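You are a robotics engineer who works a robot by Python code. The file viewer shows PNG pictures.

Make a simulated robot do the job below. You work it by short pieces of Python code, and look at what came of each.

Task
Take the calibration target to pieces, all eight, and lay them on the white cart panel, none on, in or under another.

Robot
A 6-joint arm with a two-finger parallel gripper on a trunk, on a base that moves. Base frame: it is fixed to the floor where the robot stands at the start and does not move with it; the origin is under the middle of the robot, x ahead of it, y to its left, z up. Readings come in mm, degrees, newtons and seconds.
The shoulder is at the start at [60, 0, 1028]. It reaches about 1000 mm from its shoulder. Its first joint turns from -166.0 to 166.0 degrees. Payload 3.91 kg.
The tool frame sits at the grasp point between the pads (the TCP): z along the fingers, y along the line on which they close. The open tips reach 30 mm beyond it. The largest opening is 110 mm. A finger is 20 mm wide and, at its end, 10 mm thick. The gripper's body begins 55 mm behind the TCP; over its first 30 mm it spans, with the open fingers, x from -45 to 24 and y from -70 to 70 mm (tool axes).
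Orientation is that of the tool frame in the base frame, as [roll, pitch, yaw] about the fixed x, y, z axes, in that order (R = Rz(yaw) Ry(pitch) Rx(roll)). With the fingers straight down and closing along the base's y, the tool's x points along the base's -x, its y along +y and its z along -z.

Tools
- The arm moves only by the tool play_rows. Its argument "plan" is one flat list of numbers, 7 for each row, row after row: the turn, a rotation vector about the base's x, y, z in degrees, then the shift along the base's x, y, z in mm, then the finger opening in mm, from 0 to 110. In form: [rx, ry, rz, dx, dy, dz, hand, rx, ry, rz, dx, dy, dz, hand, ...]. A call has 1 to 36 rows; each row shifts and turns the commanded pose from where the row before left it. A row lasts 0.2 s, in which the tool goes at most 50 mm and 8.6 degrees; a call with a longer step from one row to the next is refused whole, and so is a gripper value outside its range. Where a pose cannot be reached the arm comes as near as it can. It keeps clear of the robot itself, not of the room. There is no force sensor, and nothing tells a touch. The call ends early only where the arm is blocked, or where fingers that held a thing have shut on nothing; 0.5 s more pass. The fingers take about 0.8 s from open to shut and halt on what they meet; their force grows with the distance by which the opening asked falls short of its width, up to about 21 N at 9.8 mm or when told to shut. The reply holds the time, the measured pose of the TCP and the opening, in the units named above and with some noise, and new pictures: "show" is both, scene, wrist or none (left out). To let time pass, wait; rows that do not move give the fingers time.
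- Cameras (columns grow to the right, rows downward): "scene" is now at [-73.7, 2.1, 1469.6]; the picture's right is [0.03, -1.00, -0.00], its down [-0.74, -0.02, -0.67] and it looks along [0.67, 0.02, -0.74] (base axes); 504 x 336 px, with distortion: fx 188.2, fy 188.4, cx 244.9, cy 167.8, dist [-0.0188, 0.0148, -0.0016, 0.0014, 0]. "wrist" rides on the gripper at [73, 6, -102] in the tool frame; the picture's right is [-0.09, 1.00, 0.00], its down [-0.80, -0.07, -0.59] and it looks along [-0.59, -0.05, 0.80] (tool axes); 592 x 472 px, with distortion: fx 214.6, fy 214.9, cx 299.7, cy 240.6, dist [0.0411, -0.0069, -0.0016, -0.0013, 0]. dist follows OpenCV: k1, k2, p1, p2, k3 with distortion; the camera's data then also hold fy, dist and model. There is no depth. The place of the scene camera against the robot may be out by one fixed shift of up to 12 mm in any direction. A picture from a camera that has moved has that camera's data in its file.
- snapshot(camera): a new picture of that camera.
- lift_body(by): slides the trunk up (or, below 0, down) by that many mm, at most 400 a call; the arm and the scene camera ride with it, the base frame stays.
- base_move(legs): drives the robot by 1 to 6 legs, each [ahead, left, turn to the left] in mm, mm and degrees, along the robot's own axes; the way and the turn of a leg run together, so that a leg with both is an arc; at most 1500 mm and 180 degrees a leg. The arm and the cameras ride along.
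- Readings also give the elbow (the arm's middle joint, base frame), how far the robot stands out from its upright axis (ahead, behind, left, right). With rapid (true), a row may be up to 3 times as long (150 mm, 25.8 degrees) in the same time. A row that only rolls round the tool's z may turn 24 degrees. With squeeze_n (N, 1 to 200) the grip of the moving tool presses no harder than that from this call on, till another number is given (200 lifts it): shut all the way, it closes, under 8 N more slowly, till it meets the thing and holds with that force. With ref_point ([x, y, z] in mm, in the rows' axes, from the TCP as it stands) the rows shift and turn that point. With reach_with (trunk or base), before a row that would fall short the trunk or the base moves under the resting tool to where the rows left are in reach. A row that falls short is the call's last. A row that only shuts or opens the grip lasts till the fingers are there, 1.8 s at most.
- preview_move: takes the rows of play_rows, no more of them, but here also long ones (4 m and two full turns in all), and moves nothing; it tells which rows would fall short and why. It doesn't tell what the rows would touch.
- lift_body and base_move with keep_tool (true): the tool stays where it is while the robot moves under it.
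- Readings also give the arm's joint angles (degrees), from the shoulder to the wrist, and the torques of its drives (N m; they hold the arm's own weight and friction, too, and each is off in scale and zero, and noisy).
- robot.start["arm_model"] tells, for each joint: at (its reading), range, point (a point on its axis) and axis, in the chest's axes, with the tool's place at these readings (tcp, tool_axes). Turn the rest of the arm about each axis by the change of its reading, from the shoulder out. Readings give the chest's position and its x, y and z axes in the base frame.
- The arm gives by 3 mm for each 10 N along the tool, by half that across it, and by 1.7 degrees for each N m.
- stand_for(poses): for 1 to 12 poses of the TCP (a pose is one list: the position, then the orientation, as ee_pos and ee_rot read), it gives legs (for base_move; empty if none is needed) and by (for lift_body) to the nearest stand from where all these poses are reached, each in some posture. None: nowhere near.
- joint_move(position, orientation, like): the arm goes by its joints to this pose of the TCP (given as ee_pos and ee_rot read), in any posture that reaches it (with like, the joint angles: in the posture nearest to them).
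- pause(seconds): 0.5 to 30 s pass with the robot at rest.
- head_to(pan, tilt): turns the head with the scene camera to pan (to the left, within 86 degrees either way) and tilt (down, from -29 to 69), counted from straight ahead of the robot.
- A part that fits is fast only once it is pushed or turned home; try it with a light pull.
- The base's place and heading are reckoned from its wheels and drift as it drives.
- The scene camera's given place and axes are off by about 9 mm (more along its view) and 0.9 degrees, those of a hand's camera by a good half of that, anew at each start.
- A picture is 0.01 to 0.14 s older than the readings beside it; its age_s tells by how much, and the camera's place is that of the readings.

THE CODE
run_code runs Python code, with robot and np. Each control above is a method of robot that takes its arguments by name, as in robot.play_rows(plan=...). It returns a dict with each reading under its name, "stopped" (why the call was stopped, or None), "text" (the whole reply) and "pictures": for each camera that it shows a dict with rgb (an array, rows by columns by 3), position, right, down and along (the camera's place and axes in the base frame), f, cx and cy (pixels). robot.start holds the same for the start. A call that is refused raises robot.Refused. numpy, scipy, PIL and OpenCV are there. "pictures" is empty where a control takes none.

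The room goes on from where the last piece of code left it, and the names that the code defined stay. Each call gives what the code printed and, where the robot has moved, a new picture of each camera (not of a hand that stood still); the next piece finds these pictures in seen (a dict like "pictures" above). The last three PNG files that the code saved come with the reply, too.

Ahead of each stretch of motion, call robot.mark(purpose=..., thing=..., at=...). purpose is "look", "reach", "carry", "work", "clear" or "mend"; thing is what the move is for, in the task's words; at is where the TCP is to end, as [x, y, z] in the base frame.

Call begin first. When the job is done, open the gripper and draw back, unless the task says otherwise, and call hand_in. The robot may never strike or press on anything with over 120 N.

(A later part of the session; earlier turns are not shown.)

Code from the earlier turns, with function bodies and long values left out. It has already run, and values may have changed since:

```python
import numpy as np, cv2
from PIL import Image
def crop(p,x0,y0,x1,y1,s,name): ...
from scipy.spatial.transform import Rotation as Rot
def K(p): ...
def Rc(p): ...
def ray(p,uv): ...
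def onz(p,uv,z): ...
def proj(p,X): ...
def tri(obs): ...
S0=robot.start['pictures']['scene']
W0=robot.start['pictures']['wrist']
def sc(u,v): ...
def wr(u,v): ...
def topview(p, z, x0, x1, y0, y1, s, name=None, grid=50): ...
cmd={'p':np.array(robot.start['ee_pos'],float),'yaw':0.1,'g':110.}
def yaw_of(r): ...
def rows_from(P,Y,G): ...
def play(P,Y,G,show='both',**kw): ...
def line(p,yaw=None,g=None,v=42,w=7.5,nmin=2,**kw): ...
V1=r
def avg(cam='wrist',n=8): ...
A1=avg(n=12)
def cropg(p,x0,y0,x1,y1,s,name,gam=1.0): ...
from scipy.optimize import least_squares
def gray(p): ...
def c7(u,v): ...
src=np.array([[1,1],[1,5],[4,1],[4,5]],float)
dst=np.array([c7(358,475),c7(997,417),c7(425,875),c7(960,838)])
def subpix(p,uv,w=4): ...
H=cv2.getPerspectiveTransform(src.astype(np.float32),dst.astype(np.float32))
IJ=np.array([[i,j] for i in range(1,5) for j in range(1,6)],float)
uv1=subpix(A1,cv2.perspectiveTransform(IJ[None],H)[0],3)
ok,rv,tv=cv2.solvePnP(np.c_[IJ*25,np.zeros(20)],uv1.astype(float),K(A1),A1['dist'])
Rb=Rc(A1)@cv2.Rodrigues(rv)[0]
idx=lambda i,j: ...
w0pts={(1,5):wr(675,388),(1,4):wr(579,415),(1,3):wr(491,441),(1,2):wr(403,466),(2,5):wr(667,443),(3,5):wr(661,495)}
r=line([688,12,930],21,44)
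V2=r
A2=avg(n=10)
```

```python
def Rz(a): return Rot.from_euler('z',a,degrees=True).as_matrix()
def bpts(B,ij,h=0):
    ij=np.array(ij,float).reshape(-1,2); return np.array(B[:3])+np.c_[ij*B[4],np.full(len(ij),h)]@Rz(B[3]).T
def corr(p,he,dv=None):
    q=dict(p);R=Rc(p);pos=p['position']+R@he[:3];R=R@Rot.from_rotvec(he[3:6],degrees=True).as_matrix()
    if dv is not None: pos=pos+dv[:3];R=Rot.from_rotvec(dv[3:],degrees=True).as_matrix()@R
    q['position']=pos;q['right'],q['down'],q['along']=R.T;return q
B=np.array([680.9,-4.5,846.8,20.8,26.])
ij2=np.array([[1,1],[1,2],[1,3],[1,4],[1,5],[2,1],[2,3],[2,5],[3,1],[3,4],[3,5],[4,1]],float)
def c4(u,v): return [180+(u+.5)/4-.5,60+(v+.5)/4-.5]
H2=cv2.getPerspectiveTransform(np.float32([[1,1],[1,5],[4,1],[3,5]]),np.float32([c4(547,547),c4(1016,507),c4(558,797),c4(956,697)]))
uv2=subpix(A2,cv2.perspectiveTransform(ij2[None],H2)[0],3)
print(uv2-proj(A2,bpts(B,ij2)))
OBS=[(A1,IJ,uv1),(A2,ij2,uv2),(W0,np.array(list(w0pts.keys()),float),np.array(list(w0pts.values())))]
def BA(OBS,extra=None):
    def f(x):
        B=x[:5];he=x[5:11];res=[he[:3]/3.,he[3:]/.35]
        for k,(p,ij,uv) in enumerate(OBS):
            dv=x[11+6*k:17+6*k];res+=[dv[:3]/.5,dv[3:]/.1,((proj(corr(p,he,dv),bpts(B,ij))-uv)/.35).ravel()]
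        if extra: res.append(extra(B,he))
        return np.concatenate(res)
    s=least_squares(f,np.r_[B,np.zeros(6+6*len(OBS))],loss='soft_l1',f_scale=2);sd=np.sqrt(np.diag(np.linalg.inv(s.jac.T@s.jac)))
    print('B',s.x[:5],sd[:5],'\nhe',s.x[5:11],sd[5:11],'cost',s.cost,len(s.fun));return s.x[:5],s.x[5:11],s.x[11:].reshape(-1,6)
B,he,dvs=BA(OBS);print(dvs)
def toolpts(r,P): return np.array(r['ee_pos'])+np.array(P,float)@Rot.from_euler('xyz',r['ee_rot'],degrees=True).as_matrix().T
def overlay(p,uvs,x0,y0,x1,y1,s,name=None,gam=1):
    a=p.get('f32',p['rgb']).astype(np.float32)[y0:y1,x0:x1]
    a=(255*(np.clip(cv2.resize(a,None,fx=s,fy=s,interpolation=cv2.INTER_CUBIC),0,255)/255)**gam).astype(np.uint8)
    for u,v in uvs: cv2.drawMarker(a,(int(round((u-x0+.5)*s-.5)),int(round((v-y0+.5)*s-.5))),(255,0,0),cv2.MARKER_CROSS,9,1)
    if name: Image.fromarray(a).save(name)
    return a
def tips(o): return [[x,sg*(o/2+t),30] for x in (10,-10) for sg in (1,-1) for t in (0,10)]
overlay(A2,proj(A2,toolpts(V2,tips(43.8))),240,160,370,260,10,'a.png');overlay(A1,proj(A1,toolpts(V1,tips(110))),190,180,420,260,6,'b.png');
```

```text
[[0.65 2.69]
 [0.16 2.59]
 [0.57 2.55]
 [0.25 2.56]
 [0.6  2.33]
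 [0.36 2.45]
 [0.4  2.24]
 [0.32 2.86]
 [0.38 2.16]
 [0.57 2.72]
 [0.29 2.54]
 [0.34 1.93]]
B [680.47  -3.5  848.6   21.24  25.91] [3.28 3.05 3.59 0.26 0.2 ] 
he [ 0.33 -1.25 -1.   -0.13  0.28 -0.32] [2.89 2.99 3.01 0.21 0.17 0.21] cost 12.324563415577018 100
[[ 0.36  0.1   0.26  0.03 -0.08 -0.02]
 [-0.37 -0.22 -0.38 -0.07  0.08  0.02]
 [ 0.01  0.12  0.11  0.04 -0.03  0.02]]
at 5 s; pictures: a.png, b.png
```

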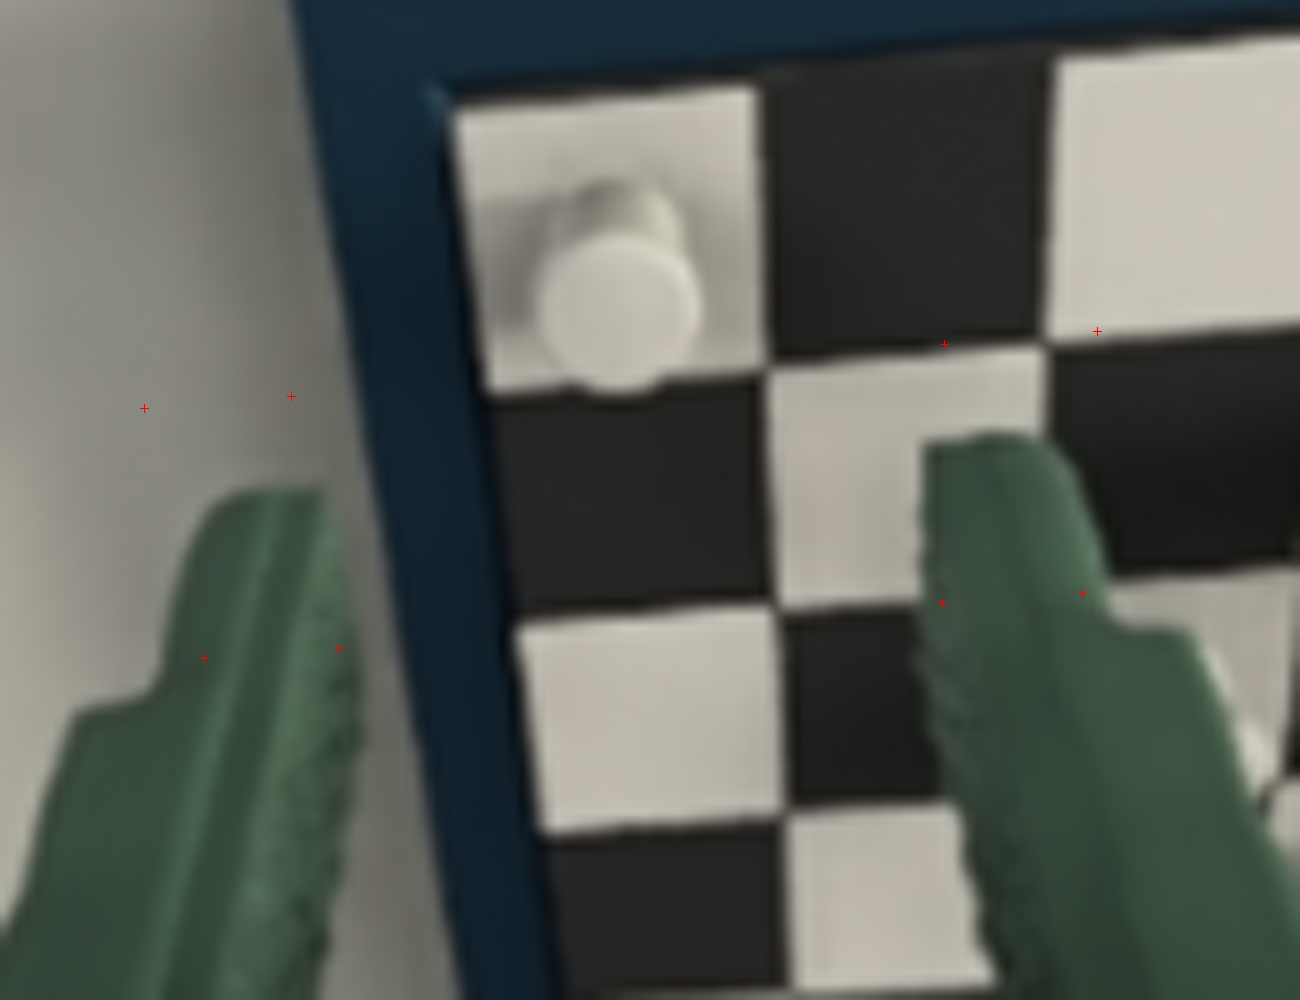

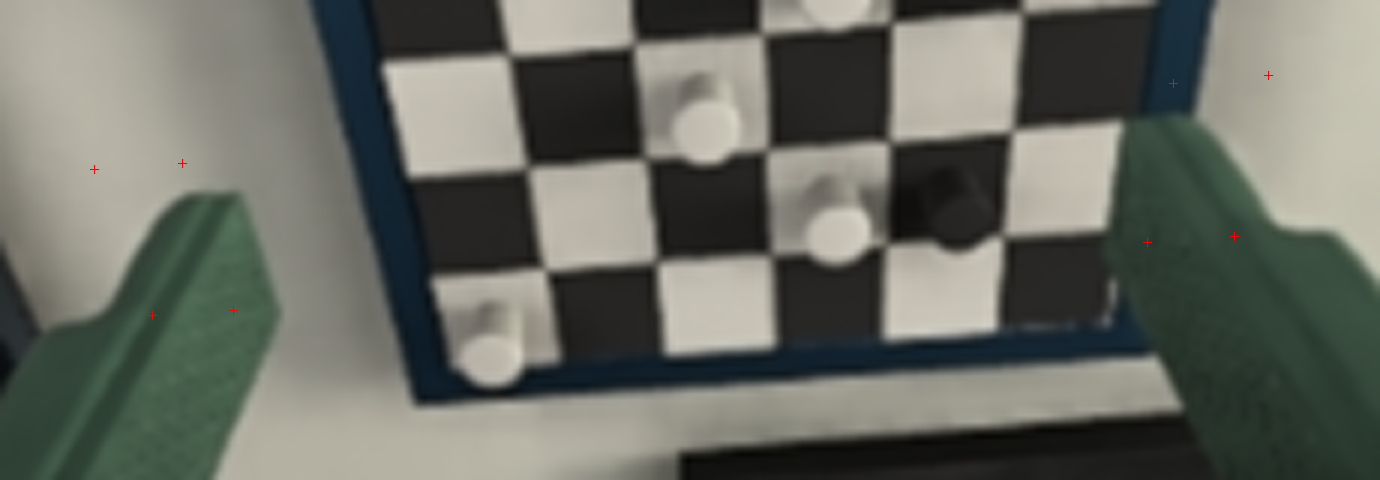

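```python
def camtool(p,r):
    Rt=Rot.from_euler('xyz',r['ee_rot'],degrees=True).as_matrix();q=dict(p)
    q['position']=Rt.T@(p['position']-np.array(r['ee_pos']));q['right'],q['down'],q['along']=(Rt.T@Rc(p)).T;return q
CT=camtool(A1,V1);print(CT['position'],camtool(A2,V2)['position'],camtool(W0,robot.start)['position'])
def ony(p,uv,y):
    d=ray(p,uv);o=p['position'];return o+d*((y-o[1])/d[:,1:2])
f6=lambda u,v:[190+(u+.5)/6-.5,180+(v+.5)/6-.5]
f10=lambda u,v:[240+(u+.5)/10-.5,160+(v+.5)/10-.5]
print(ony(CT,[f6(241,194),f6(281,312),f6(213,478)],-55),ony(CT,[f6(1124,121),f6(1107,252)],55))
print(ony(CT,[f10(326,488),f10(363,700)],-21.9),ony(CT,[f10(921,442),f10(915,650)],21.9))
cropg(A1,130,180,490,340,4,'a.png',.6);cropg(A2,130,180,490,340,4,'b.png',.6);cropg(S0,305,85,395,160,12,'c.png',.6)
print(proj(S0,toolpts(robot.start,tips(110))))
```

```text
[  73.61    4.78 -101.35] [  71.81    4.9  -103.13] [  71.69    5.93 -101.1 ]
[[ -1.29 -55.    43.22]
 [-19.74 -55.    43.88]
 [-20.21 -55.    10.59]] [[ -0.93  55.    43.49]
 [-19.23  55.    42.91]]
[[  0.84 -21.9   39.75]
 [-17.28 -21.9   38.91]] [[ -0.41  21.9   42.06]
 [-20.77  21.9   45.7 ]]
[[316.2  146.88]
 [313.19 146.82]
 [349.42 147.54]
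 [352.45 147.6 ]
 [314.9  142.95]
 [311.95 142.89]
 [347.42 143.59]
 [350.39 143.65]]
at 5 s; pictures: a.png, b.png, c.png
```

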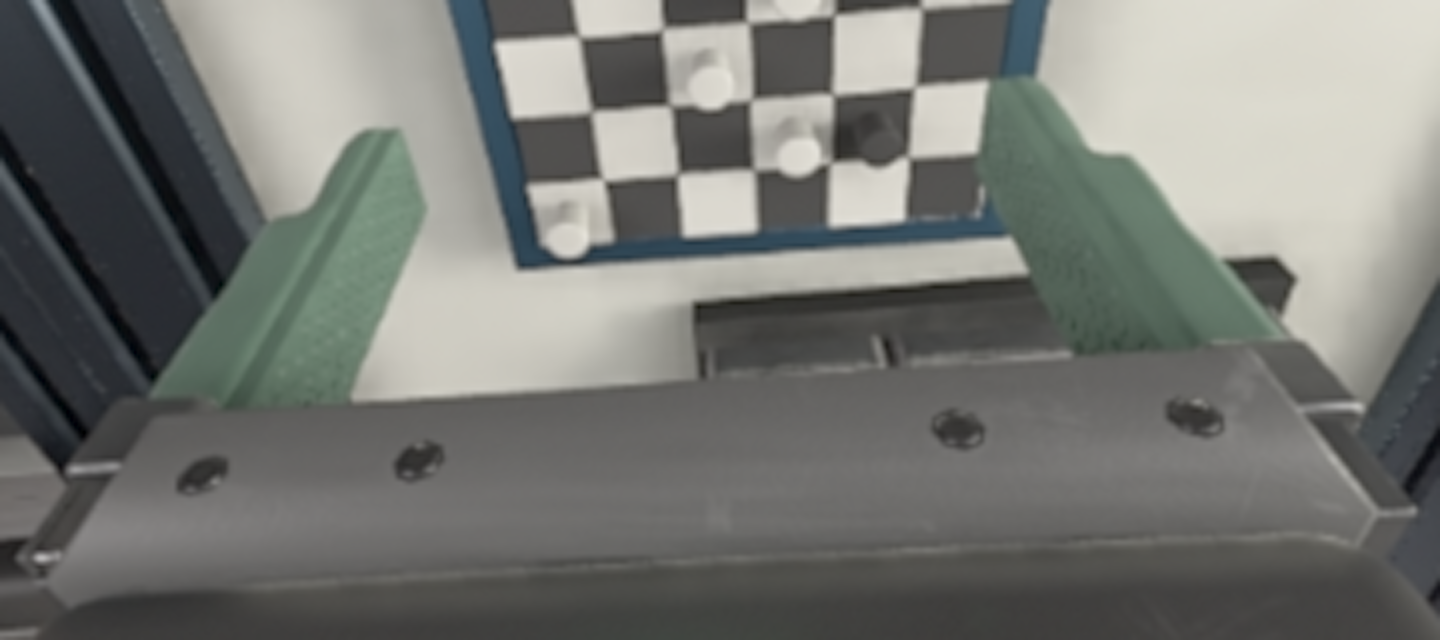

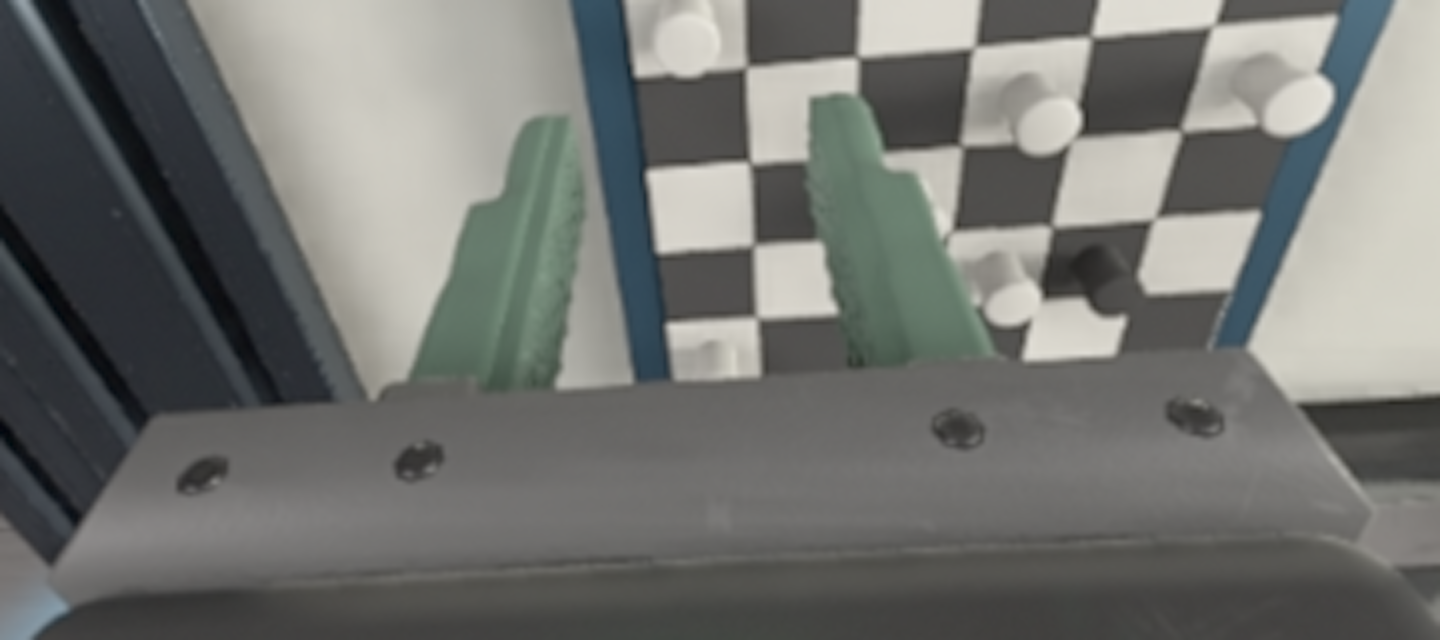

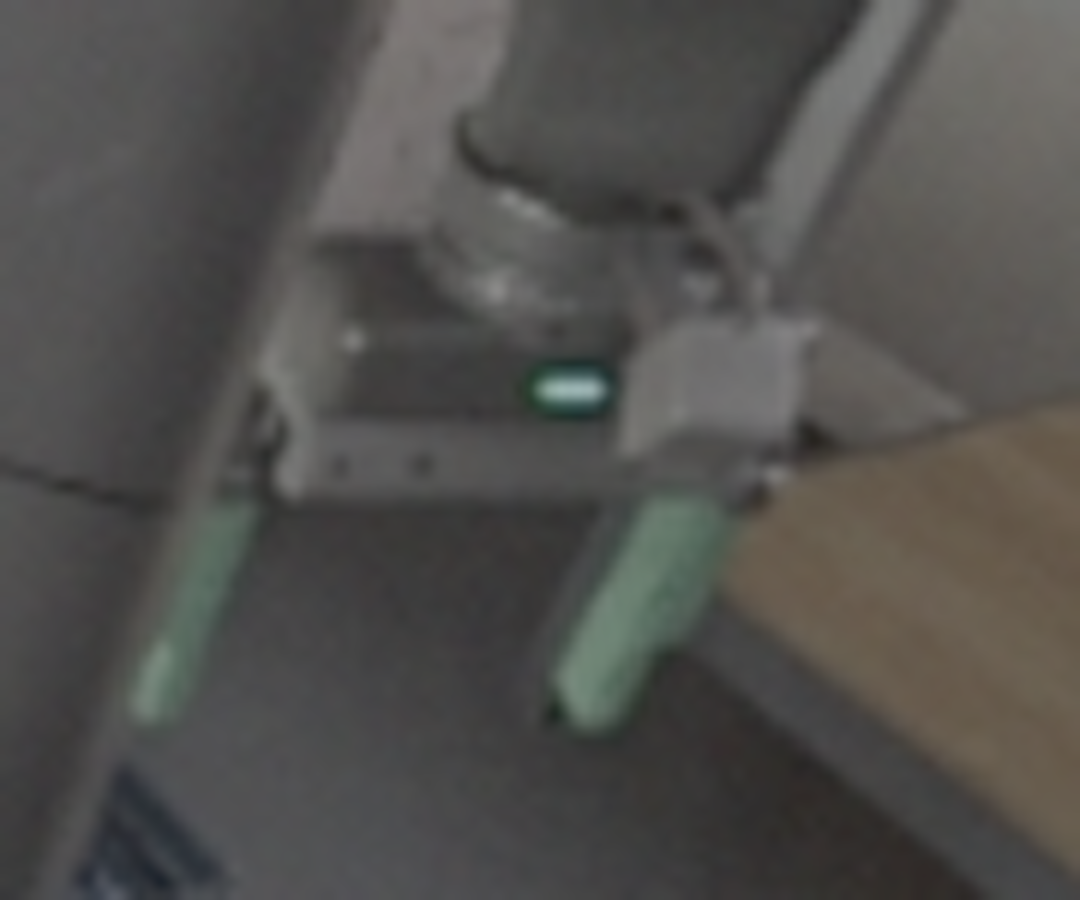

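```python
CT['position']=np.array([72.7,5.7,-101.9])
Rm=Rot.from_matrix([Rc(camtool(a,b)) for a,b in [(A1,V1),(A2,V2),(W0,robot.start)]]).mean().as_matrix();CT['right'],CT['down'],CT['along']=Rm.T
FP=np.array([[9.3,-55,29.7],[-9.3,-55,29.7],[9.3,55,29.7],[-9.3,55,29.7],[9.3,-22,29.7],[9.3,22,29.7]])
FU=np.array([f6(241,194),f6(281,312),f6(1124,121),f6(1107,252),f10(326,488),f10(921,442)])
def BA(OBS):
    def f(x):
        B=x[:5];he=x[5:11];res=[he[:3]/np.array([4,4,12.]),he[3:]/.4,((proj(corr(CT,he),FP)-FU)/.8).ravel()]
        for k,(p,ij,uv) in enumerate(OBS):
            dv=x[11+6*k:17+6*k];res+=[dv[:3]/.5,dv[3:]/.1,((proj(corr(p,he,dv),bpts(B,ij))-uv)/.35).ravel()]
        return np.concatenate(res)
    s=least_squares(f,np.r_[B,np.zeros(6+6*len(OBS))],loss='soft_l1',f_scale=2);sd=np.sqrt(np.diag(np.linalg.inv(s.jac.T@s.jac)))
    print('B',s.x[:5],sd[:5],'\nhe',s.x[5:11],sd[5:11],'cost',s.cost,len(s.fun));return s.x[:5],s.x[5:11],s.x[11:].reshape(-1,6)
B,he,dvs=BA(OBS)
C1,C2,C0=[corr(o[0],he,d) for o,d in zip(OBS,dvs)]
def toB(X): return (np.array(X)-B[:3])@Rz(B[3])
for nm,ob in [('knob00',[(C1,c7(248,422)),(C2,f10(618,315))]),('knob15',[(C1,c7(1098,520)),(C2,c4(1096,583)),(C0,wr(757,433))]),('knob13',[(C1,c7(766,549)),(C2,c4(845,601)),(C0,wr(568,485))]),
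  ('frame NL top',[(C1,c7(1290,103)),(C2,c4(1276,293)),(C0,wr(828,260))]),('frame NL bot',[(C1,c7(1272,86)),(C2,c4(1238,270)),(C0,wr(793,226))]),('frame NR top',[(C1,c7(68,230)),(C2,c4(354,384))])]:
    X,e=tri(ob);print(nm,X,toB(X),e)
print('knob dia',np.linalg.norm(np.diff(onz(C2,[f10(536,312),f10(701,308)],B[2]+20),axis=0)),np.linalg.norm(np.diff(onz(C2,[f10(552,235),f10(683,230)],B[2]+2),axis=0)))
cropg(A2,420,115,510,225,10,'a.png',.7);cropg(W0,470,220,550,290,14,'b.png',.7)
```

```text
B [671.33  -8.57 862.11  20.87  25.82] [0.94 0.58 1.88 0.2  0.19] 
he [ -1.66  -1.63 -17.04  -0.16   0.    -0.04] [0.52 0.66 0.88 0.21 0.15 0.16] cost 12.846027066987984 112
knob00 [677.79   8.26 879.05] [12.03 13.42 16.94] [array([-0.1,  0.2]), array([ 0.1, -0.2])]
knob15 [656.44 138.5  876.56] [ 38.49 142.72  14.44] [array([ 0.2, -0.2]), array([0. , 0.1]), array([-0.1,  0. ])]
knob13 [674.51  89.61 877.31] [37.95 90.6  15.19] [array([-0.2, -0.3]), array([0.5, 0.5]), array([-0.2, -0.1])]
frame NL top [600.14 142.46 860.99] [-12.72 166.48  -1.13] [array([-0.2,  0.4]), array([ 0.6, -0.4]), array([-0.1, -0. ])]
frame NL bot [598.53 145.34 844.75] [-13.19 169.74 -17.37] [array([-0.2, -0.1]), array([-0. ,  0.3]), array([ 0.1, -0.1])]
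frame NR top [665.03 -24.7  856.09] [-11.63 -12.83  -6.02] [array([-0.,  0.]), array([ 0., -0.])]
knob dia 13.336979744050762 11.488658168323859
at 5 s; pictures: a.png, b.png
```

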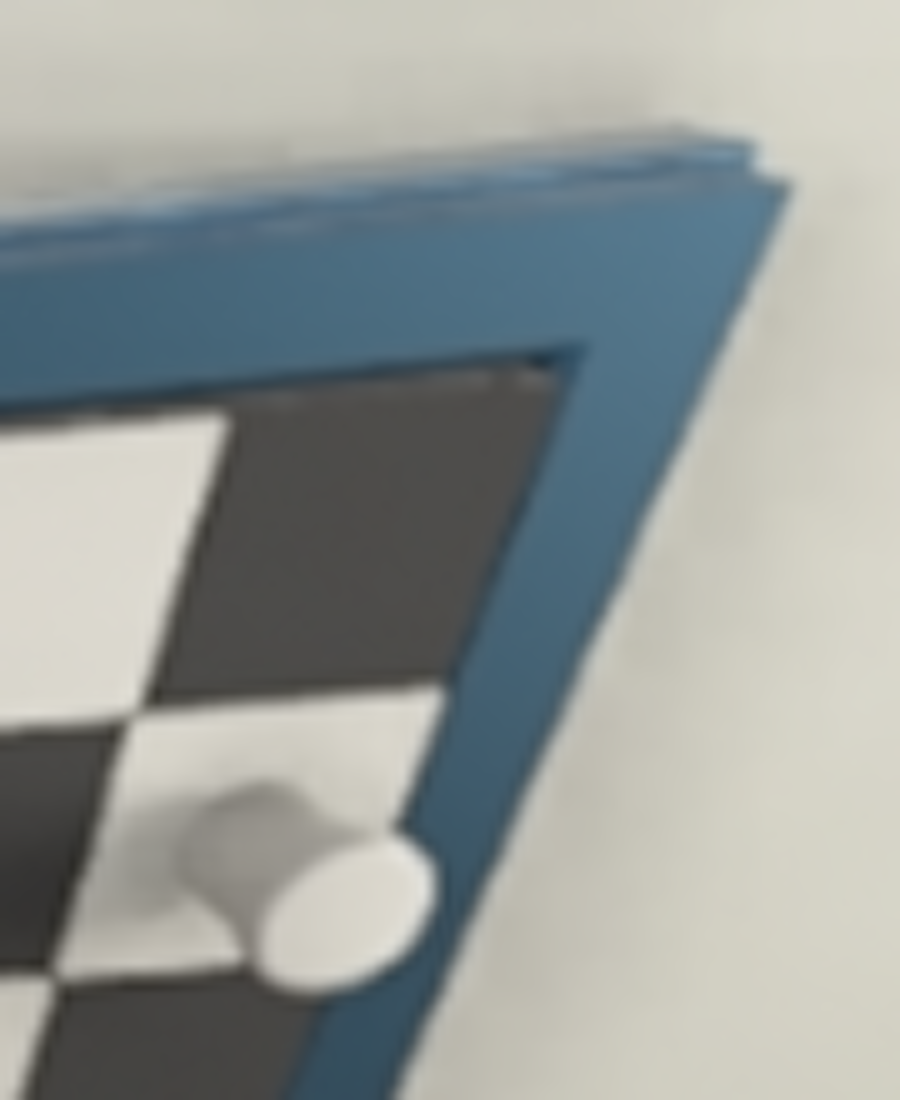

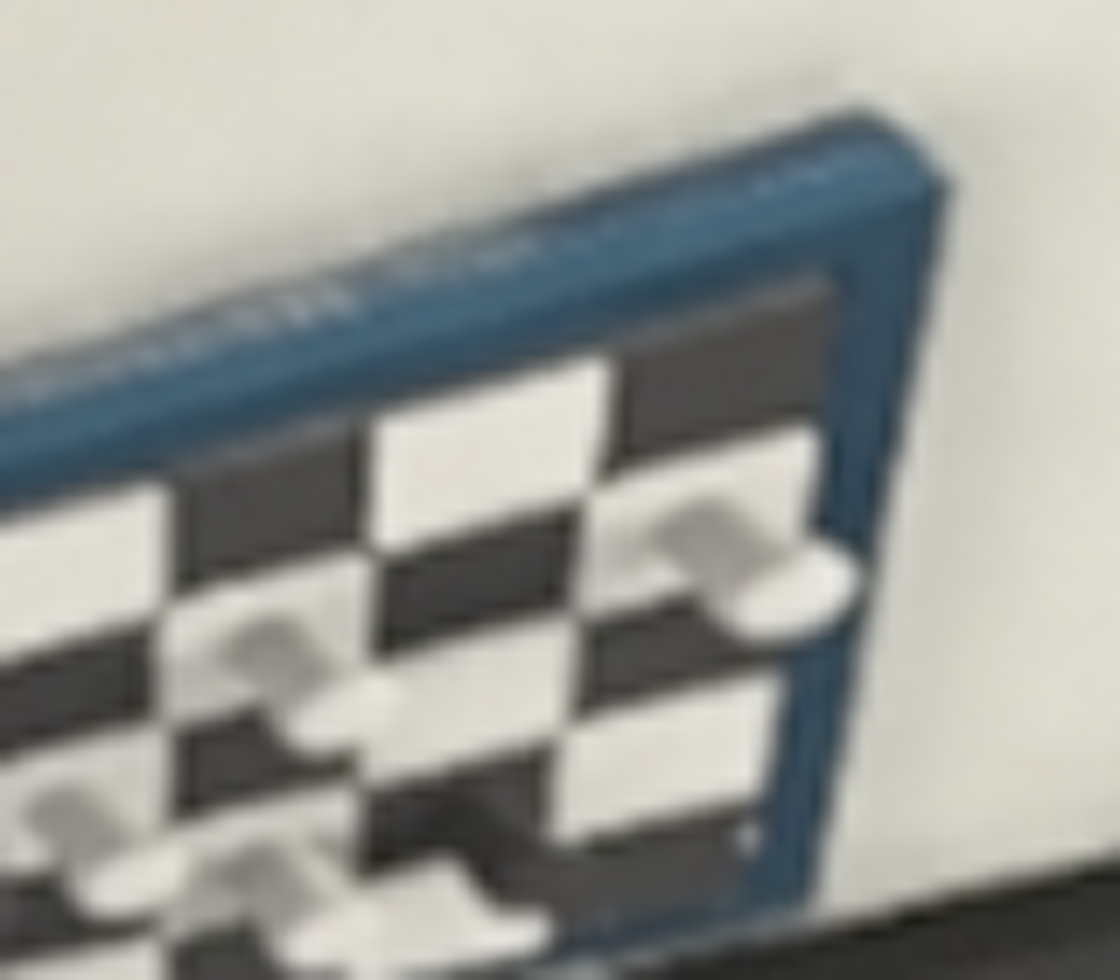

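```python
cmd['p']=cmd['p']+np.array([0.1,0.9,0.6])
k=(bpts(B,[.5,.5])[0]+np.array([677.8,8.3,0]))/2;k[2]=895.5
robot.mark(purpose='reach',thing='calibration target piece 1',at=k.tolist())
p0=cmd['p'].copy()
r=play([[*(p0[:2]*.4+k[:2]*.6),923],[*k[:2],910],[*k[:2],900],k,k],[21]*5,[34]*5)
V3=r;A3=avg(n=6)
cropg(A3,220,130,420,290,6,'a.png',.8)
C3=corr(A3,he);print(onz(C3,proj(C3,bpts(B,[.5,.5],15)),877))
overlay(A3,np.r_[proj(C3,bpts(B,[.5,.5],15)),proj(C3,bpts(B,IJ))],220,130,420,290,6,'a.png');
```

```text
t 6.5 pos [677.3, 9.6, 892.9] rot [-180.0, 0.0, -159.1] yaw 20.9 open 33.9 stopped None | cmd [678.29   8.2  895.5 ] 21.0 rows 5
[[678.86   8.11 877.  ]]
at 7 s; pictures: scene, wrist, a.png
```

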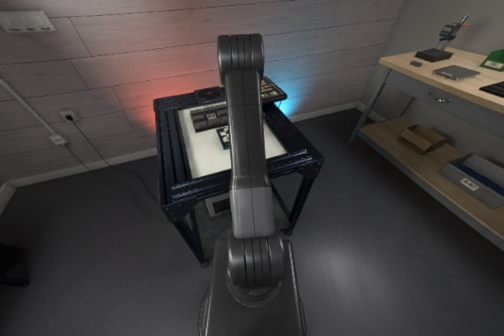

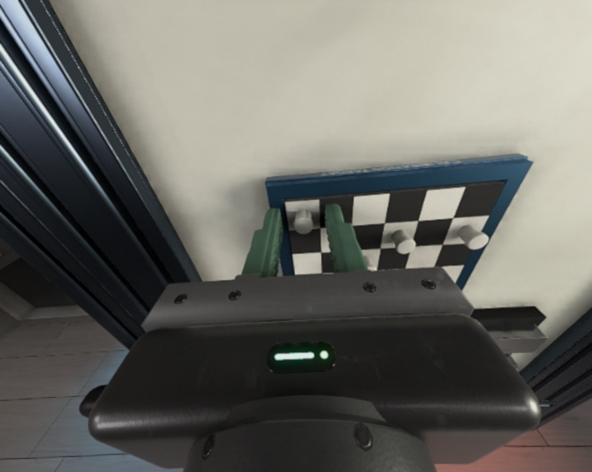

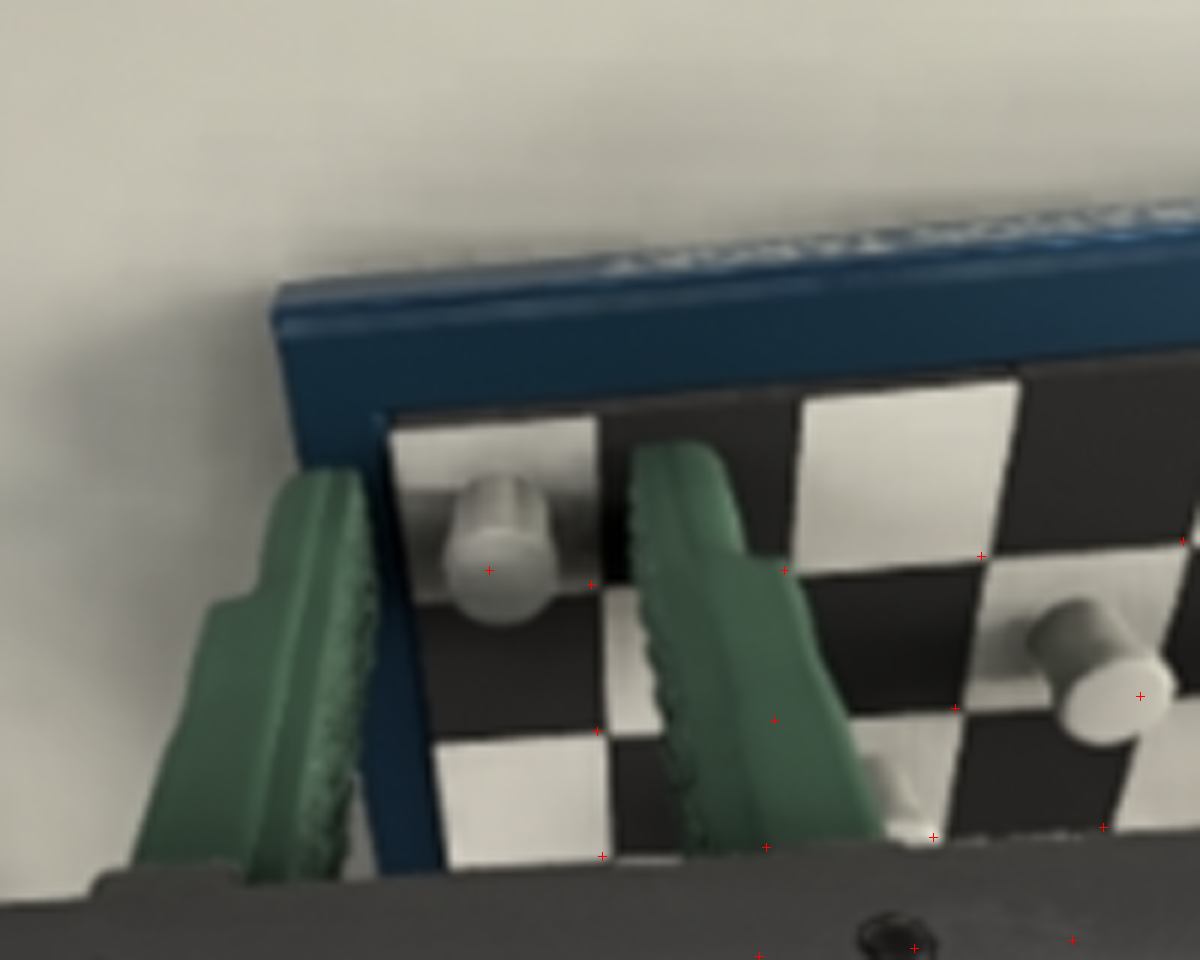

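```python
r=play([k],[21],[0],show='none')
robot.mark(purpose='carry',thing='calibration target piece 1',at=(k+[0,0,20]).tolist())
r=play([k+[0,0,z] for z in (2,6,12,20)],[21]*4,[0]*4)
V4=r;A4=avg(n=6)
cropg(A4,220,110,550,290,4,'a.png',.7)
```

```text
t 7.3 pos [677.2, 9.8, 893.3] rot [-180.0, 0.0, -159.1] yaw 20.9 open 12.5 stopped None | cmd [678.29   8.2  895.5 ] 21.0 rows 1
t 8.5 pos [676.8, 10.2, 915.7] rot [-179.8, -0.1, -159.1] yaw 20.9 open 12.5 stopped None | cmd [678.29   8.2  915.5 ] 21.0 rows 4
at 8 s; pictures: scene, wrist, a.png
```

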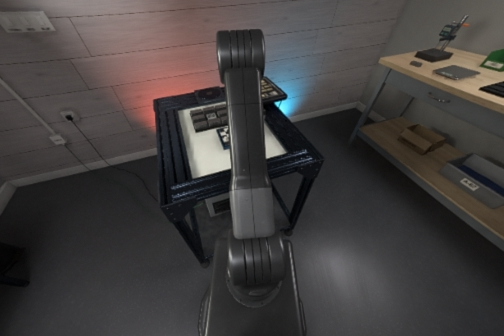

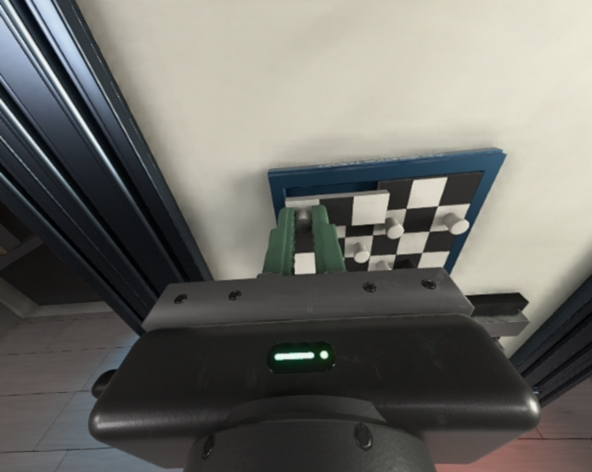

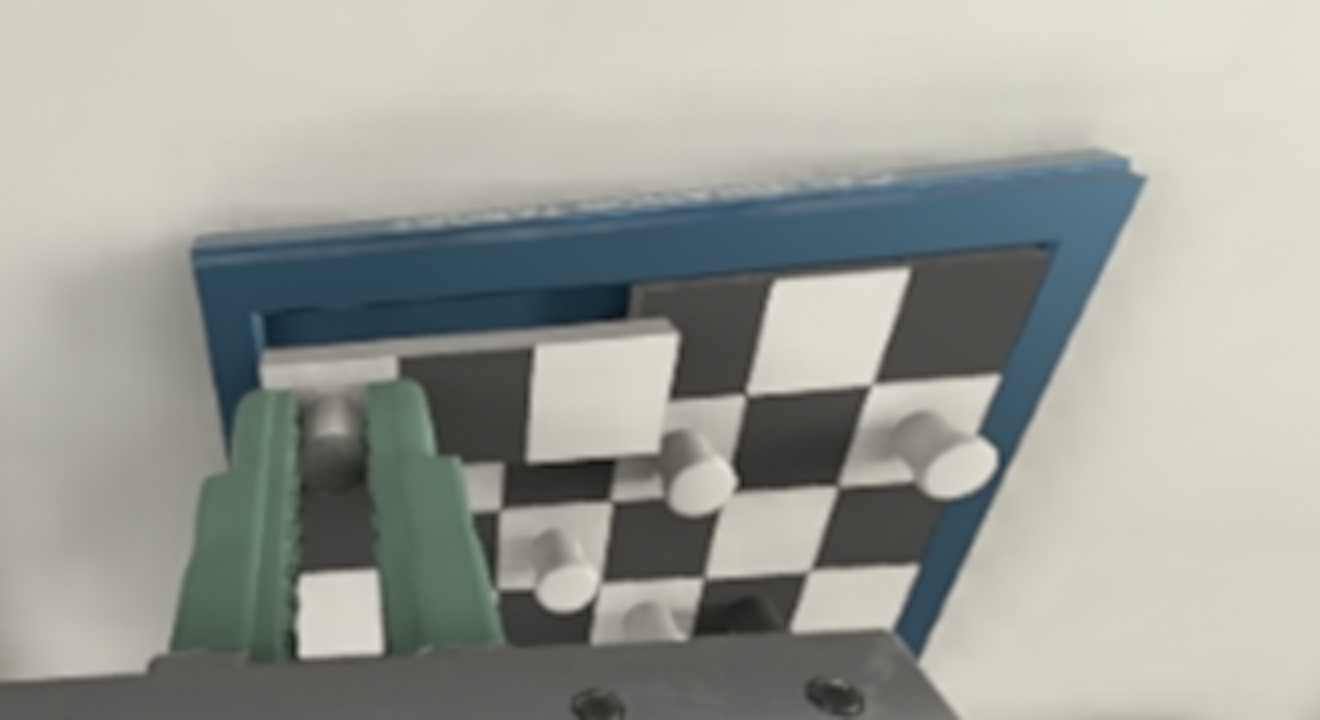

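```python
def fromB(x,y,z): 
    P=B[:3]+Rz(B[3])@np.array([x,y,0.]);P[2]=z;return P
def topB(p,z,x0,x1,y0,y1,s,name=None,grid=50,gam=1):
    q=dict(p);q['position']=toB(p['position'])+[0,0,B[2]];q['right'],q['down'],q['along']=(Rz(B[3]).T@Rc(p)).T
    if gam!=1: q['rgb']=(255*(p.get('f32',p['rgb'])/255.)**gam).astype(np.uint8)
    return topview(q,z,x0,x1,y0,y1,s,name,grid)
C4=corr(A4,he);SA=avg('scene',10)
a=topB(C1,845,-230,420,-200,350,1.2);b=topB(C0,845,-230,420,-200,350,1.2)
Image.fromarray(np.hstack([a,b])).save('a.png')
a=topB(S0,845,-230,420,-200,350,1.2);b=topB(SA,845,-230,420,-200,350,1.2)
Image.fromarray(np.hstack([a,b])).save('b.png')
cropg(SA,145,65,335,225,7,'c.png',.6)
g4=lambda u,v:[220+(u+.5)/4-.5,110+(v+.5)/4-.5]
print(toB(onz(C4,[g4(680,333),g4(532,347),g4(527,462),g4(658,455),g4(299,572),g4(378,568)],B[2]+21)))
for h in (11,13,15):print(h,toB(onz(C4,[g4(668,318)],B[2]+h)))
```

```text
[[-1.52 78.35 21.  ]
 [-1.18 51.84 21.  ]
 [23.95 52.43 21.  ]
 [24.55 78.34 21.  ]
 [48.79  3.62 21.  ]
 [49.11 21.2  21.  ]]
11 [[-0.01 79.59 11.  ]]
13 [[-0.93 78.82 13.  ]]
15 [[-1.86 78.05 15.  ]]
at 8 s; pictures: a.png, b.png, c.png
```

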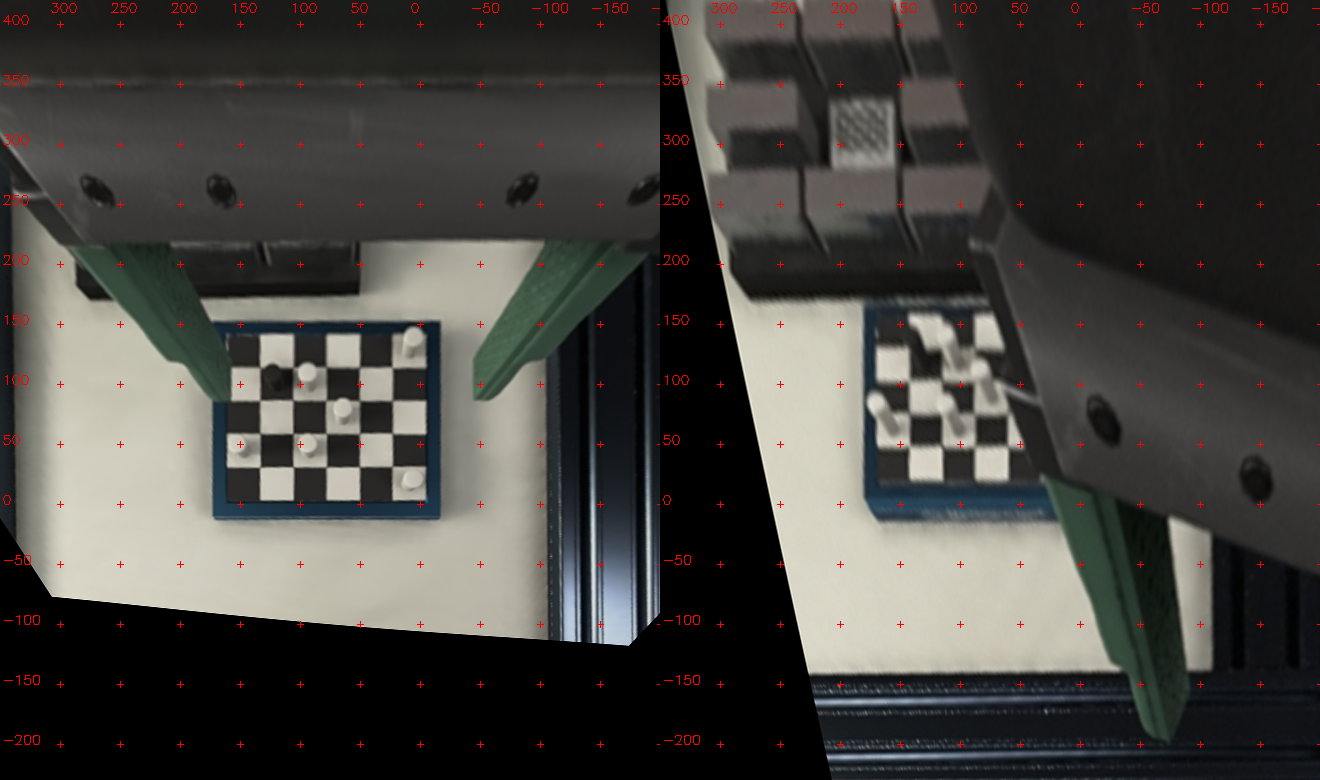

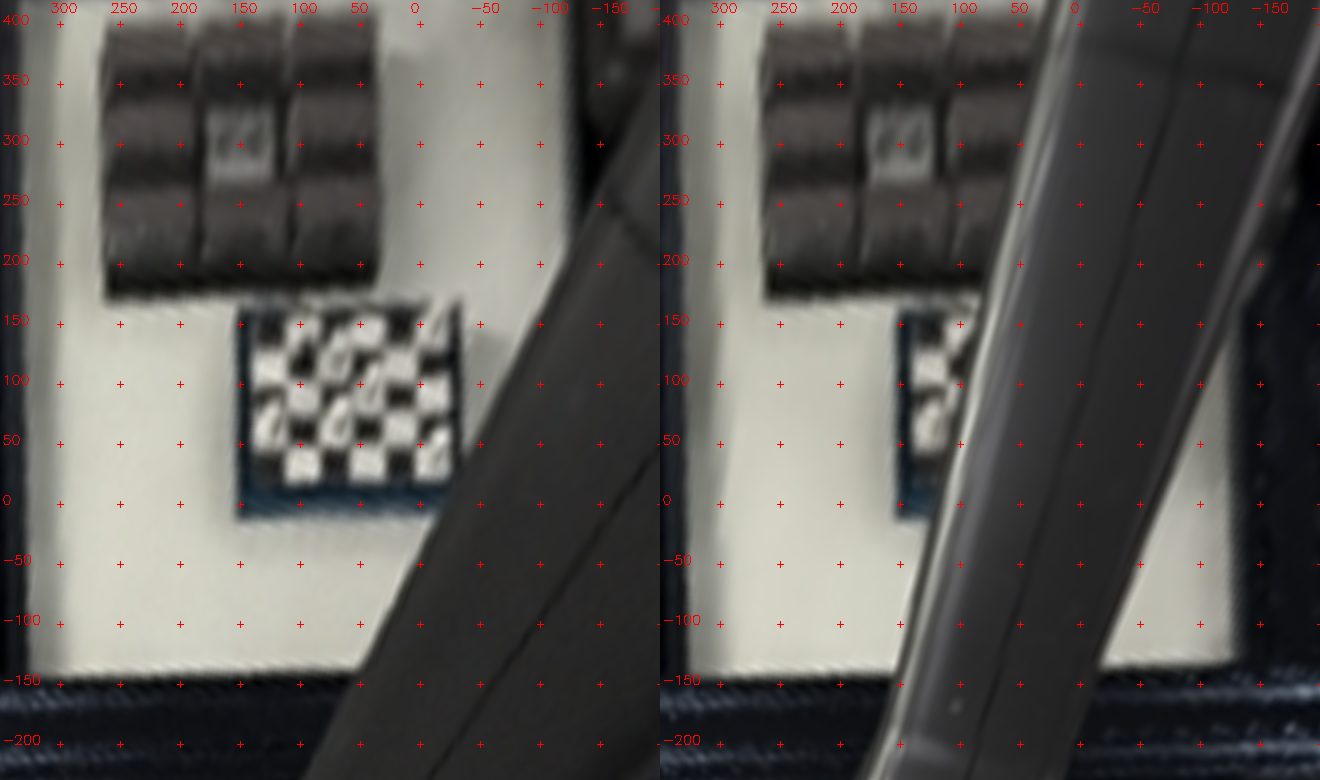

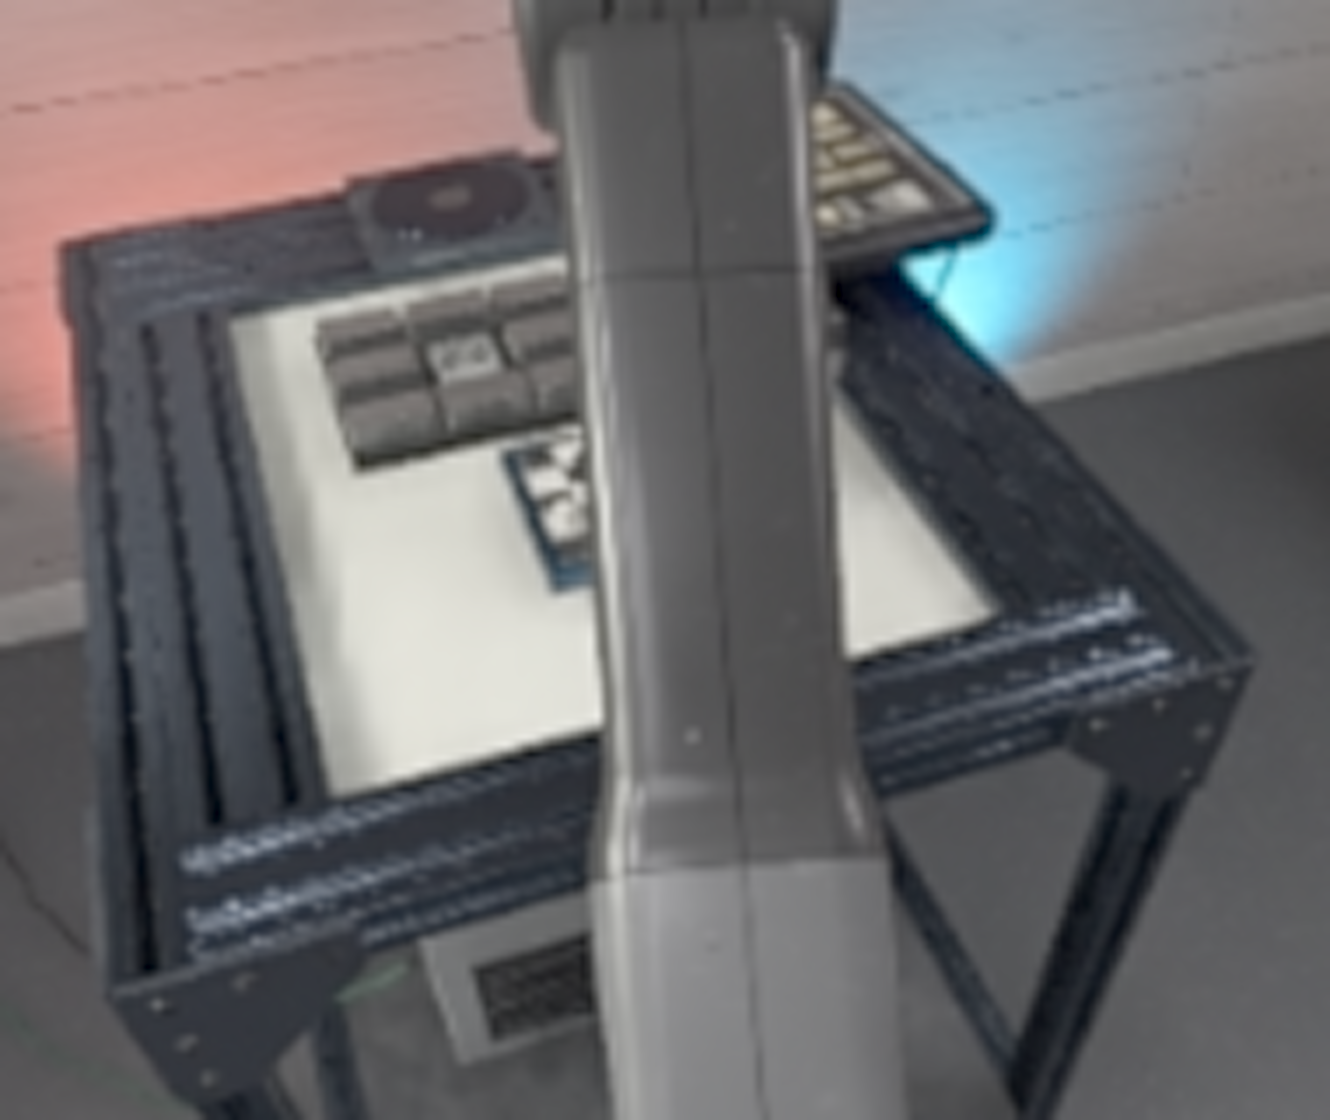

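```python
def ss(t): t=np.clip(t,0,1); return 3*t*t-2*t**3
def arc(p,ztop,yaw=None,g=None,up=(),down=(),v=44,w=8.0):
    """rise through heights 'up' (abs z), travel at ztop, sink through 'down' (above the goal)"""
    p=np.array(p,float);p0=cmd['p'];y0=cmd['yaw'];yaw=y0 if yaw is None else yaw;g=cmd['g'] if g is None else g
    P=[[*p0[:2],z] for z in up];Y=[y0]*len(up);G=[cmd['g']]*len(up)
    za=up[-1] if len(up) else p0[2];zb=p[2]+(down[0] if len(down) else 0)
    d=np.linalg.norm((p-p0)[:2]);m=max(d/v,abs(yaw-y0)/w);n=max(3,int(np.ceil(m+1.4)))
    wt=np.ones(n);wt[0]=wt[-1]=.4
    if n>4: wt[1]=wt[-2]=.9
    s=np.cumsum(wt)/wt.sum()
    for i in range(n):
        t=(i+1)/n;base=za+(zb-za)*t;z=base+(ztop-base)*min(1,1.6*np.sin(np.pi*t))
        P.append([*(p0[:2]+s[i]*(p-p0)[:2]),z]);Y.append(y0+s[i]*(yaw-y0));G.append(g)
    for h in down[1:]: P.append([*p[:2],p[2]+h]);Y.append(yaw);G.append(g)
    return P,Y,G
print(toB(tri([(C0,[1125/2-.25-281,0]),(C1,[0,0])])[0]) if 0 else '')
t1=fromB(-102,-60,886)
robot.mark(purpose='carry',thing='calibration target piece 1',at=t1.tolist())
r=play(*arc(t1,925,down=(26,12,4,0)))
V5=r;A5=avg(n=6);C5=corr(A5,he)
cropg(A5,150,60,550,290,3,'a.png',.7);print(r['joint torques'],V4['joint torques'])
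```

```text
t 11.0 pos [597.1, -100.2, 886.0] rot [-179.8, -0.1, -159.1] yaw 20.9 open 12.5 stopped None | cmd [ 597.4  -100.97  886.  ] 21.0 rows 8
[0.23, -22.8, -0.36, -6.13, -0.98, 0.12, -0.06] [0.55, -25.79, -0.68, -7.76, -1.01, 0.12, -0.06]
at 11 s; pictures: scene, wrist, a.png
```

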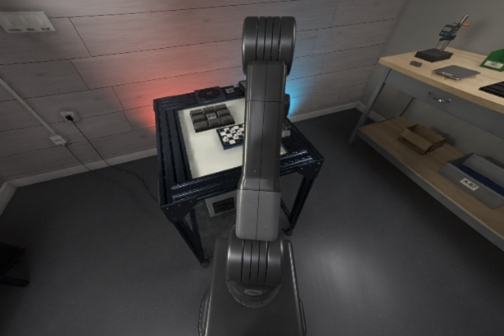

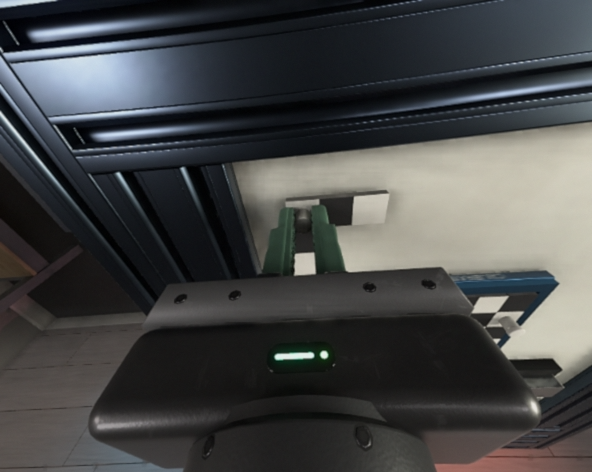

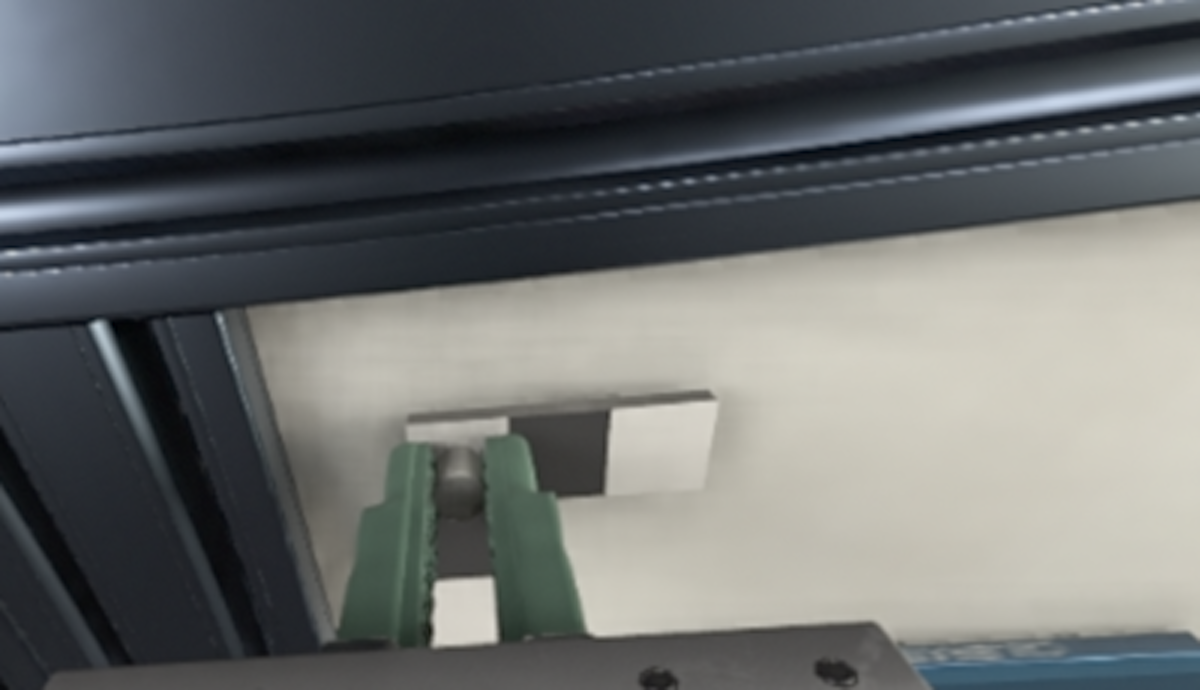

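```python
def edge_y(p,xs,y0,y1,z):
    out=[]
    for x in xs:
        ys=np.arange(y0,y1,.1);P=np.array([fromB(x,y,z) for y in ys]);uv=proj(p,P).astype(np.float32)
        g=cv2.remap(gray(p),uv[None,:,0],uv[None,:,1],cv2.INTER_CUBIC)[0]
        d=np.convolve(g,np.r_[np.ones(8),-np.ones(8)],'valid');out.append(ys[8+np.argmax(np.abs(d))])
    return np.array(out)
for z in (840,845,850):
    print(z,[np.median(edge_y(p,np.arange(-70,-20,5),-125,-90,z)).round(1) for p in (C1,C2,C3,C4,C5)])
print(toB(onz(C5,[[232,163]],845)),toB(onz(C5,[[232,163]],855)))
print(toB(tri([(C5,[222.5,164]),(C0,[367,232])])[0]))
a=overlay(A4,[],275,180,400,240,9,gam=.8);b=overlay(A5,[],275,180,400,240,9,gam=.8);Image.fromarray(np.vstack([a,b])).save('a.png')
overlay(A5,proj(C5,[fromB(-13,168,z) for z in (840,845,850,855,860)]),490,255,570,315,14,'b.png',gam=.8);
```

```text
840 [np.float64(-120.9), np.float64(-120.7), np.float64(-121.5), np.float64(-121.2), np.float64(-106.6)]
845 [np.float64(-117.5), np.float64(-117.3), np.float64(-117.3), np.float64(-117.5), np.float64(-103.2)]
850 [np.float64(-114.0), np.float64(-113.9), np.float64(-113.1), np.float64(-113.8), np.float64(-103.3)]
[[-141.88 -106.21  -17.11]] [[-144.65 -102.86   -7.11]]
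[-144.81 -108.92   -7.56]
at 11 s; pictures: a.png, b.png
```

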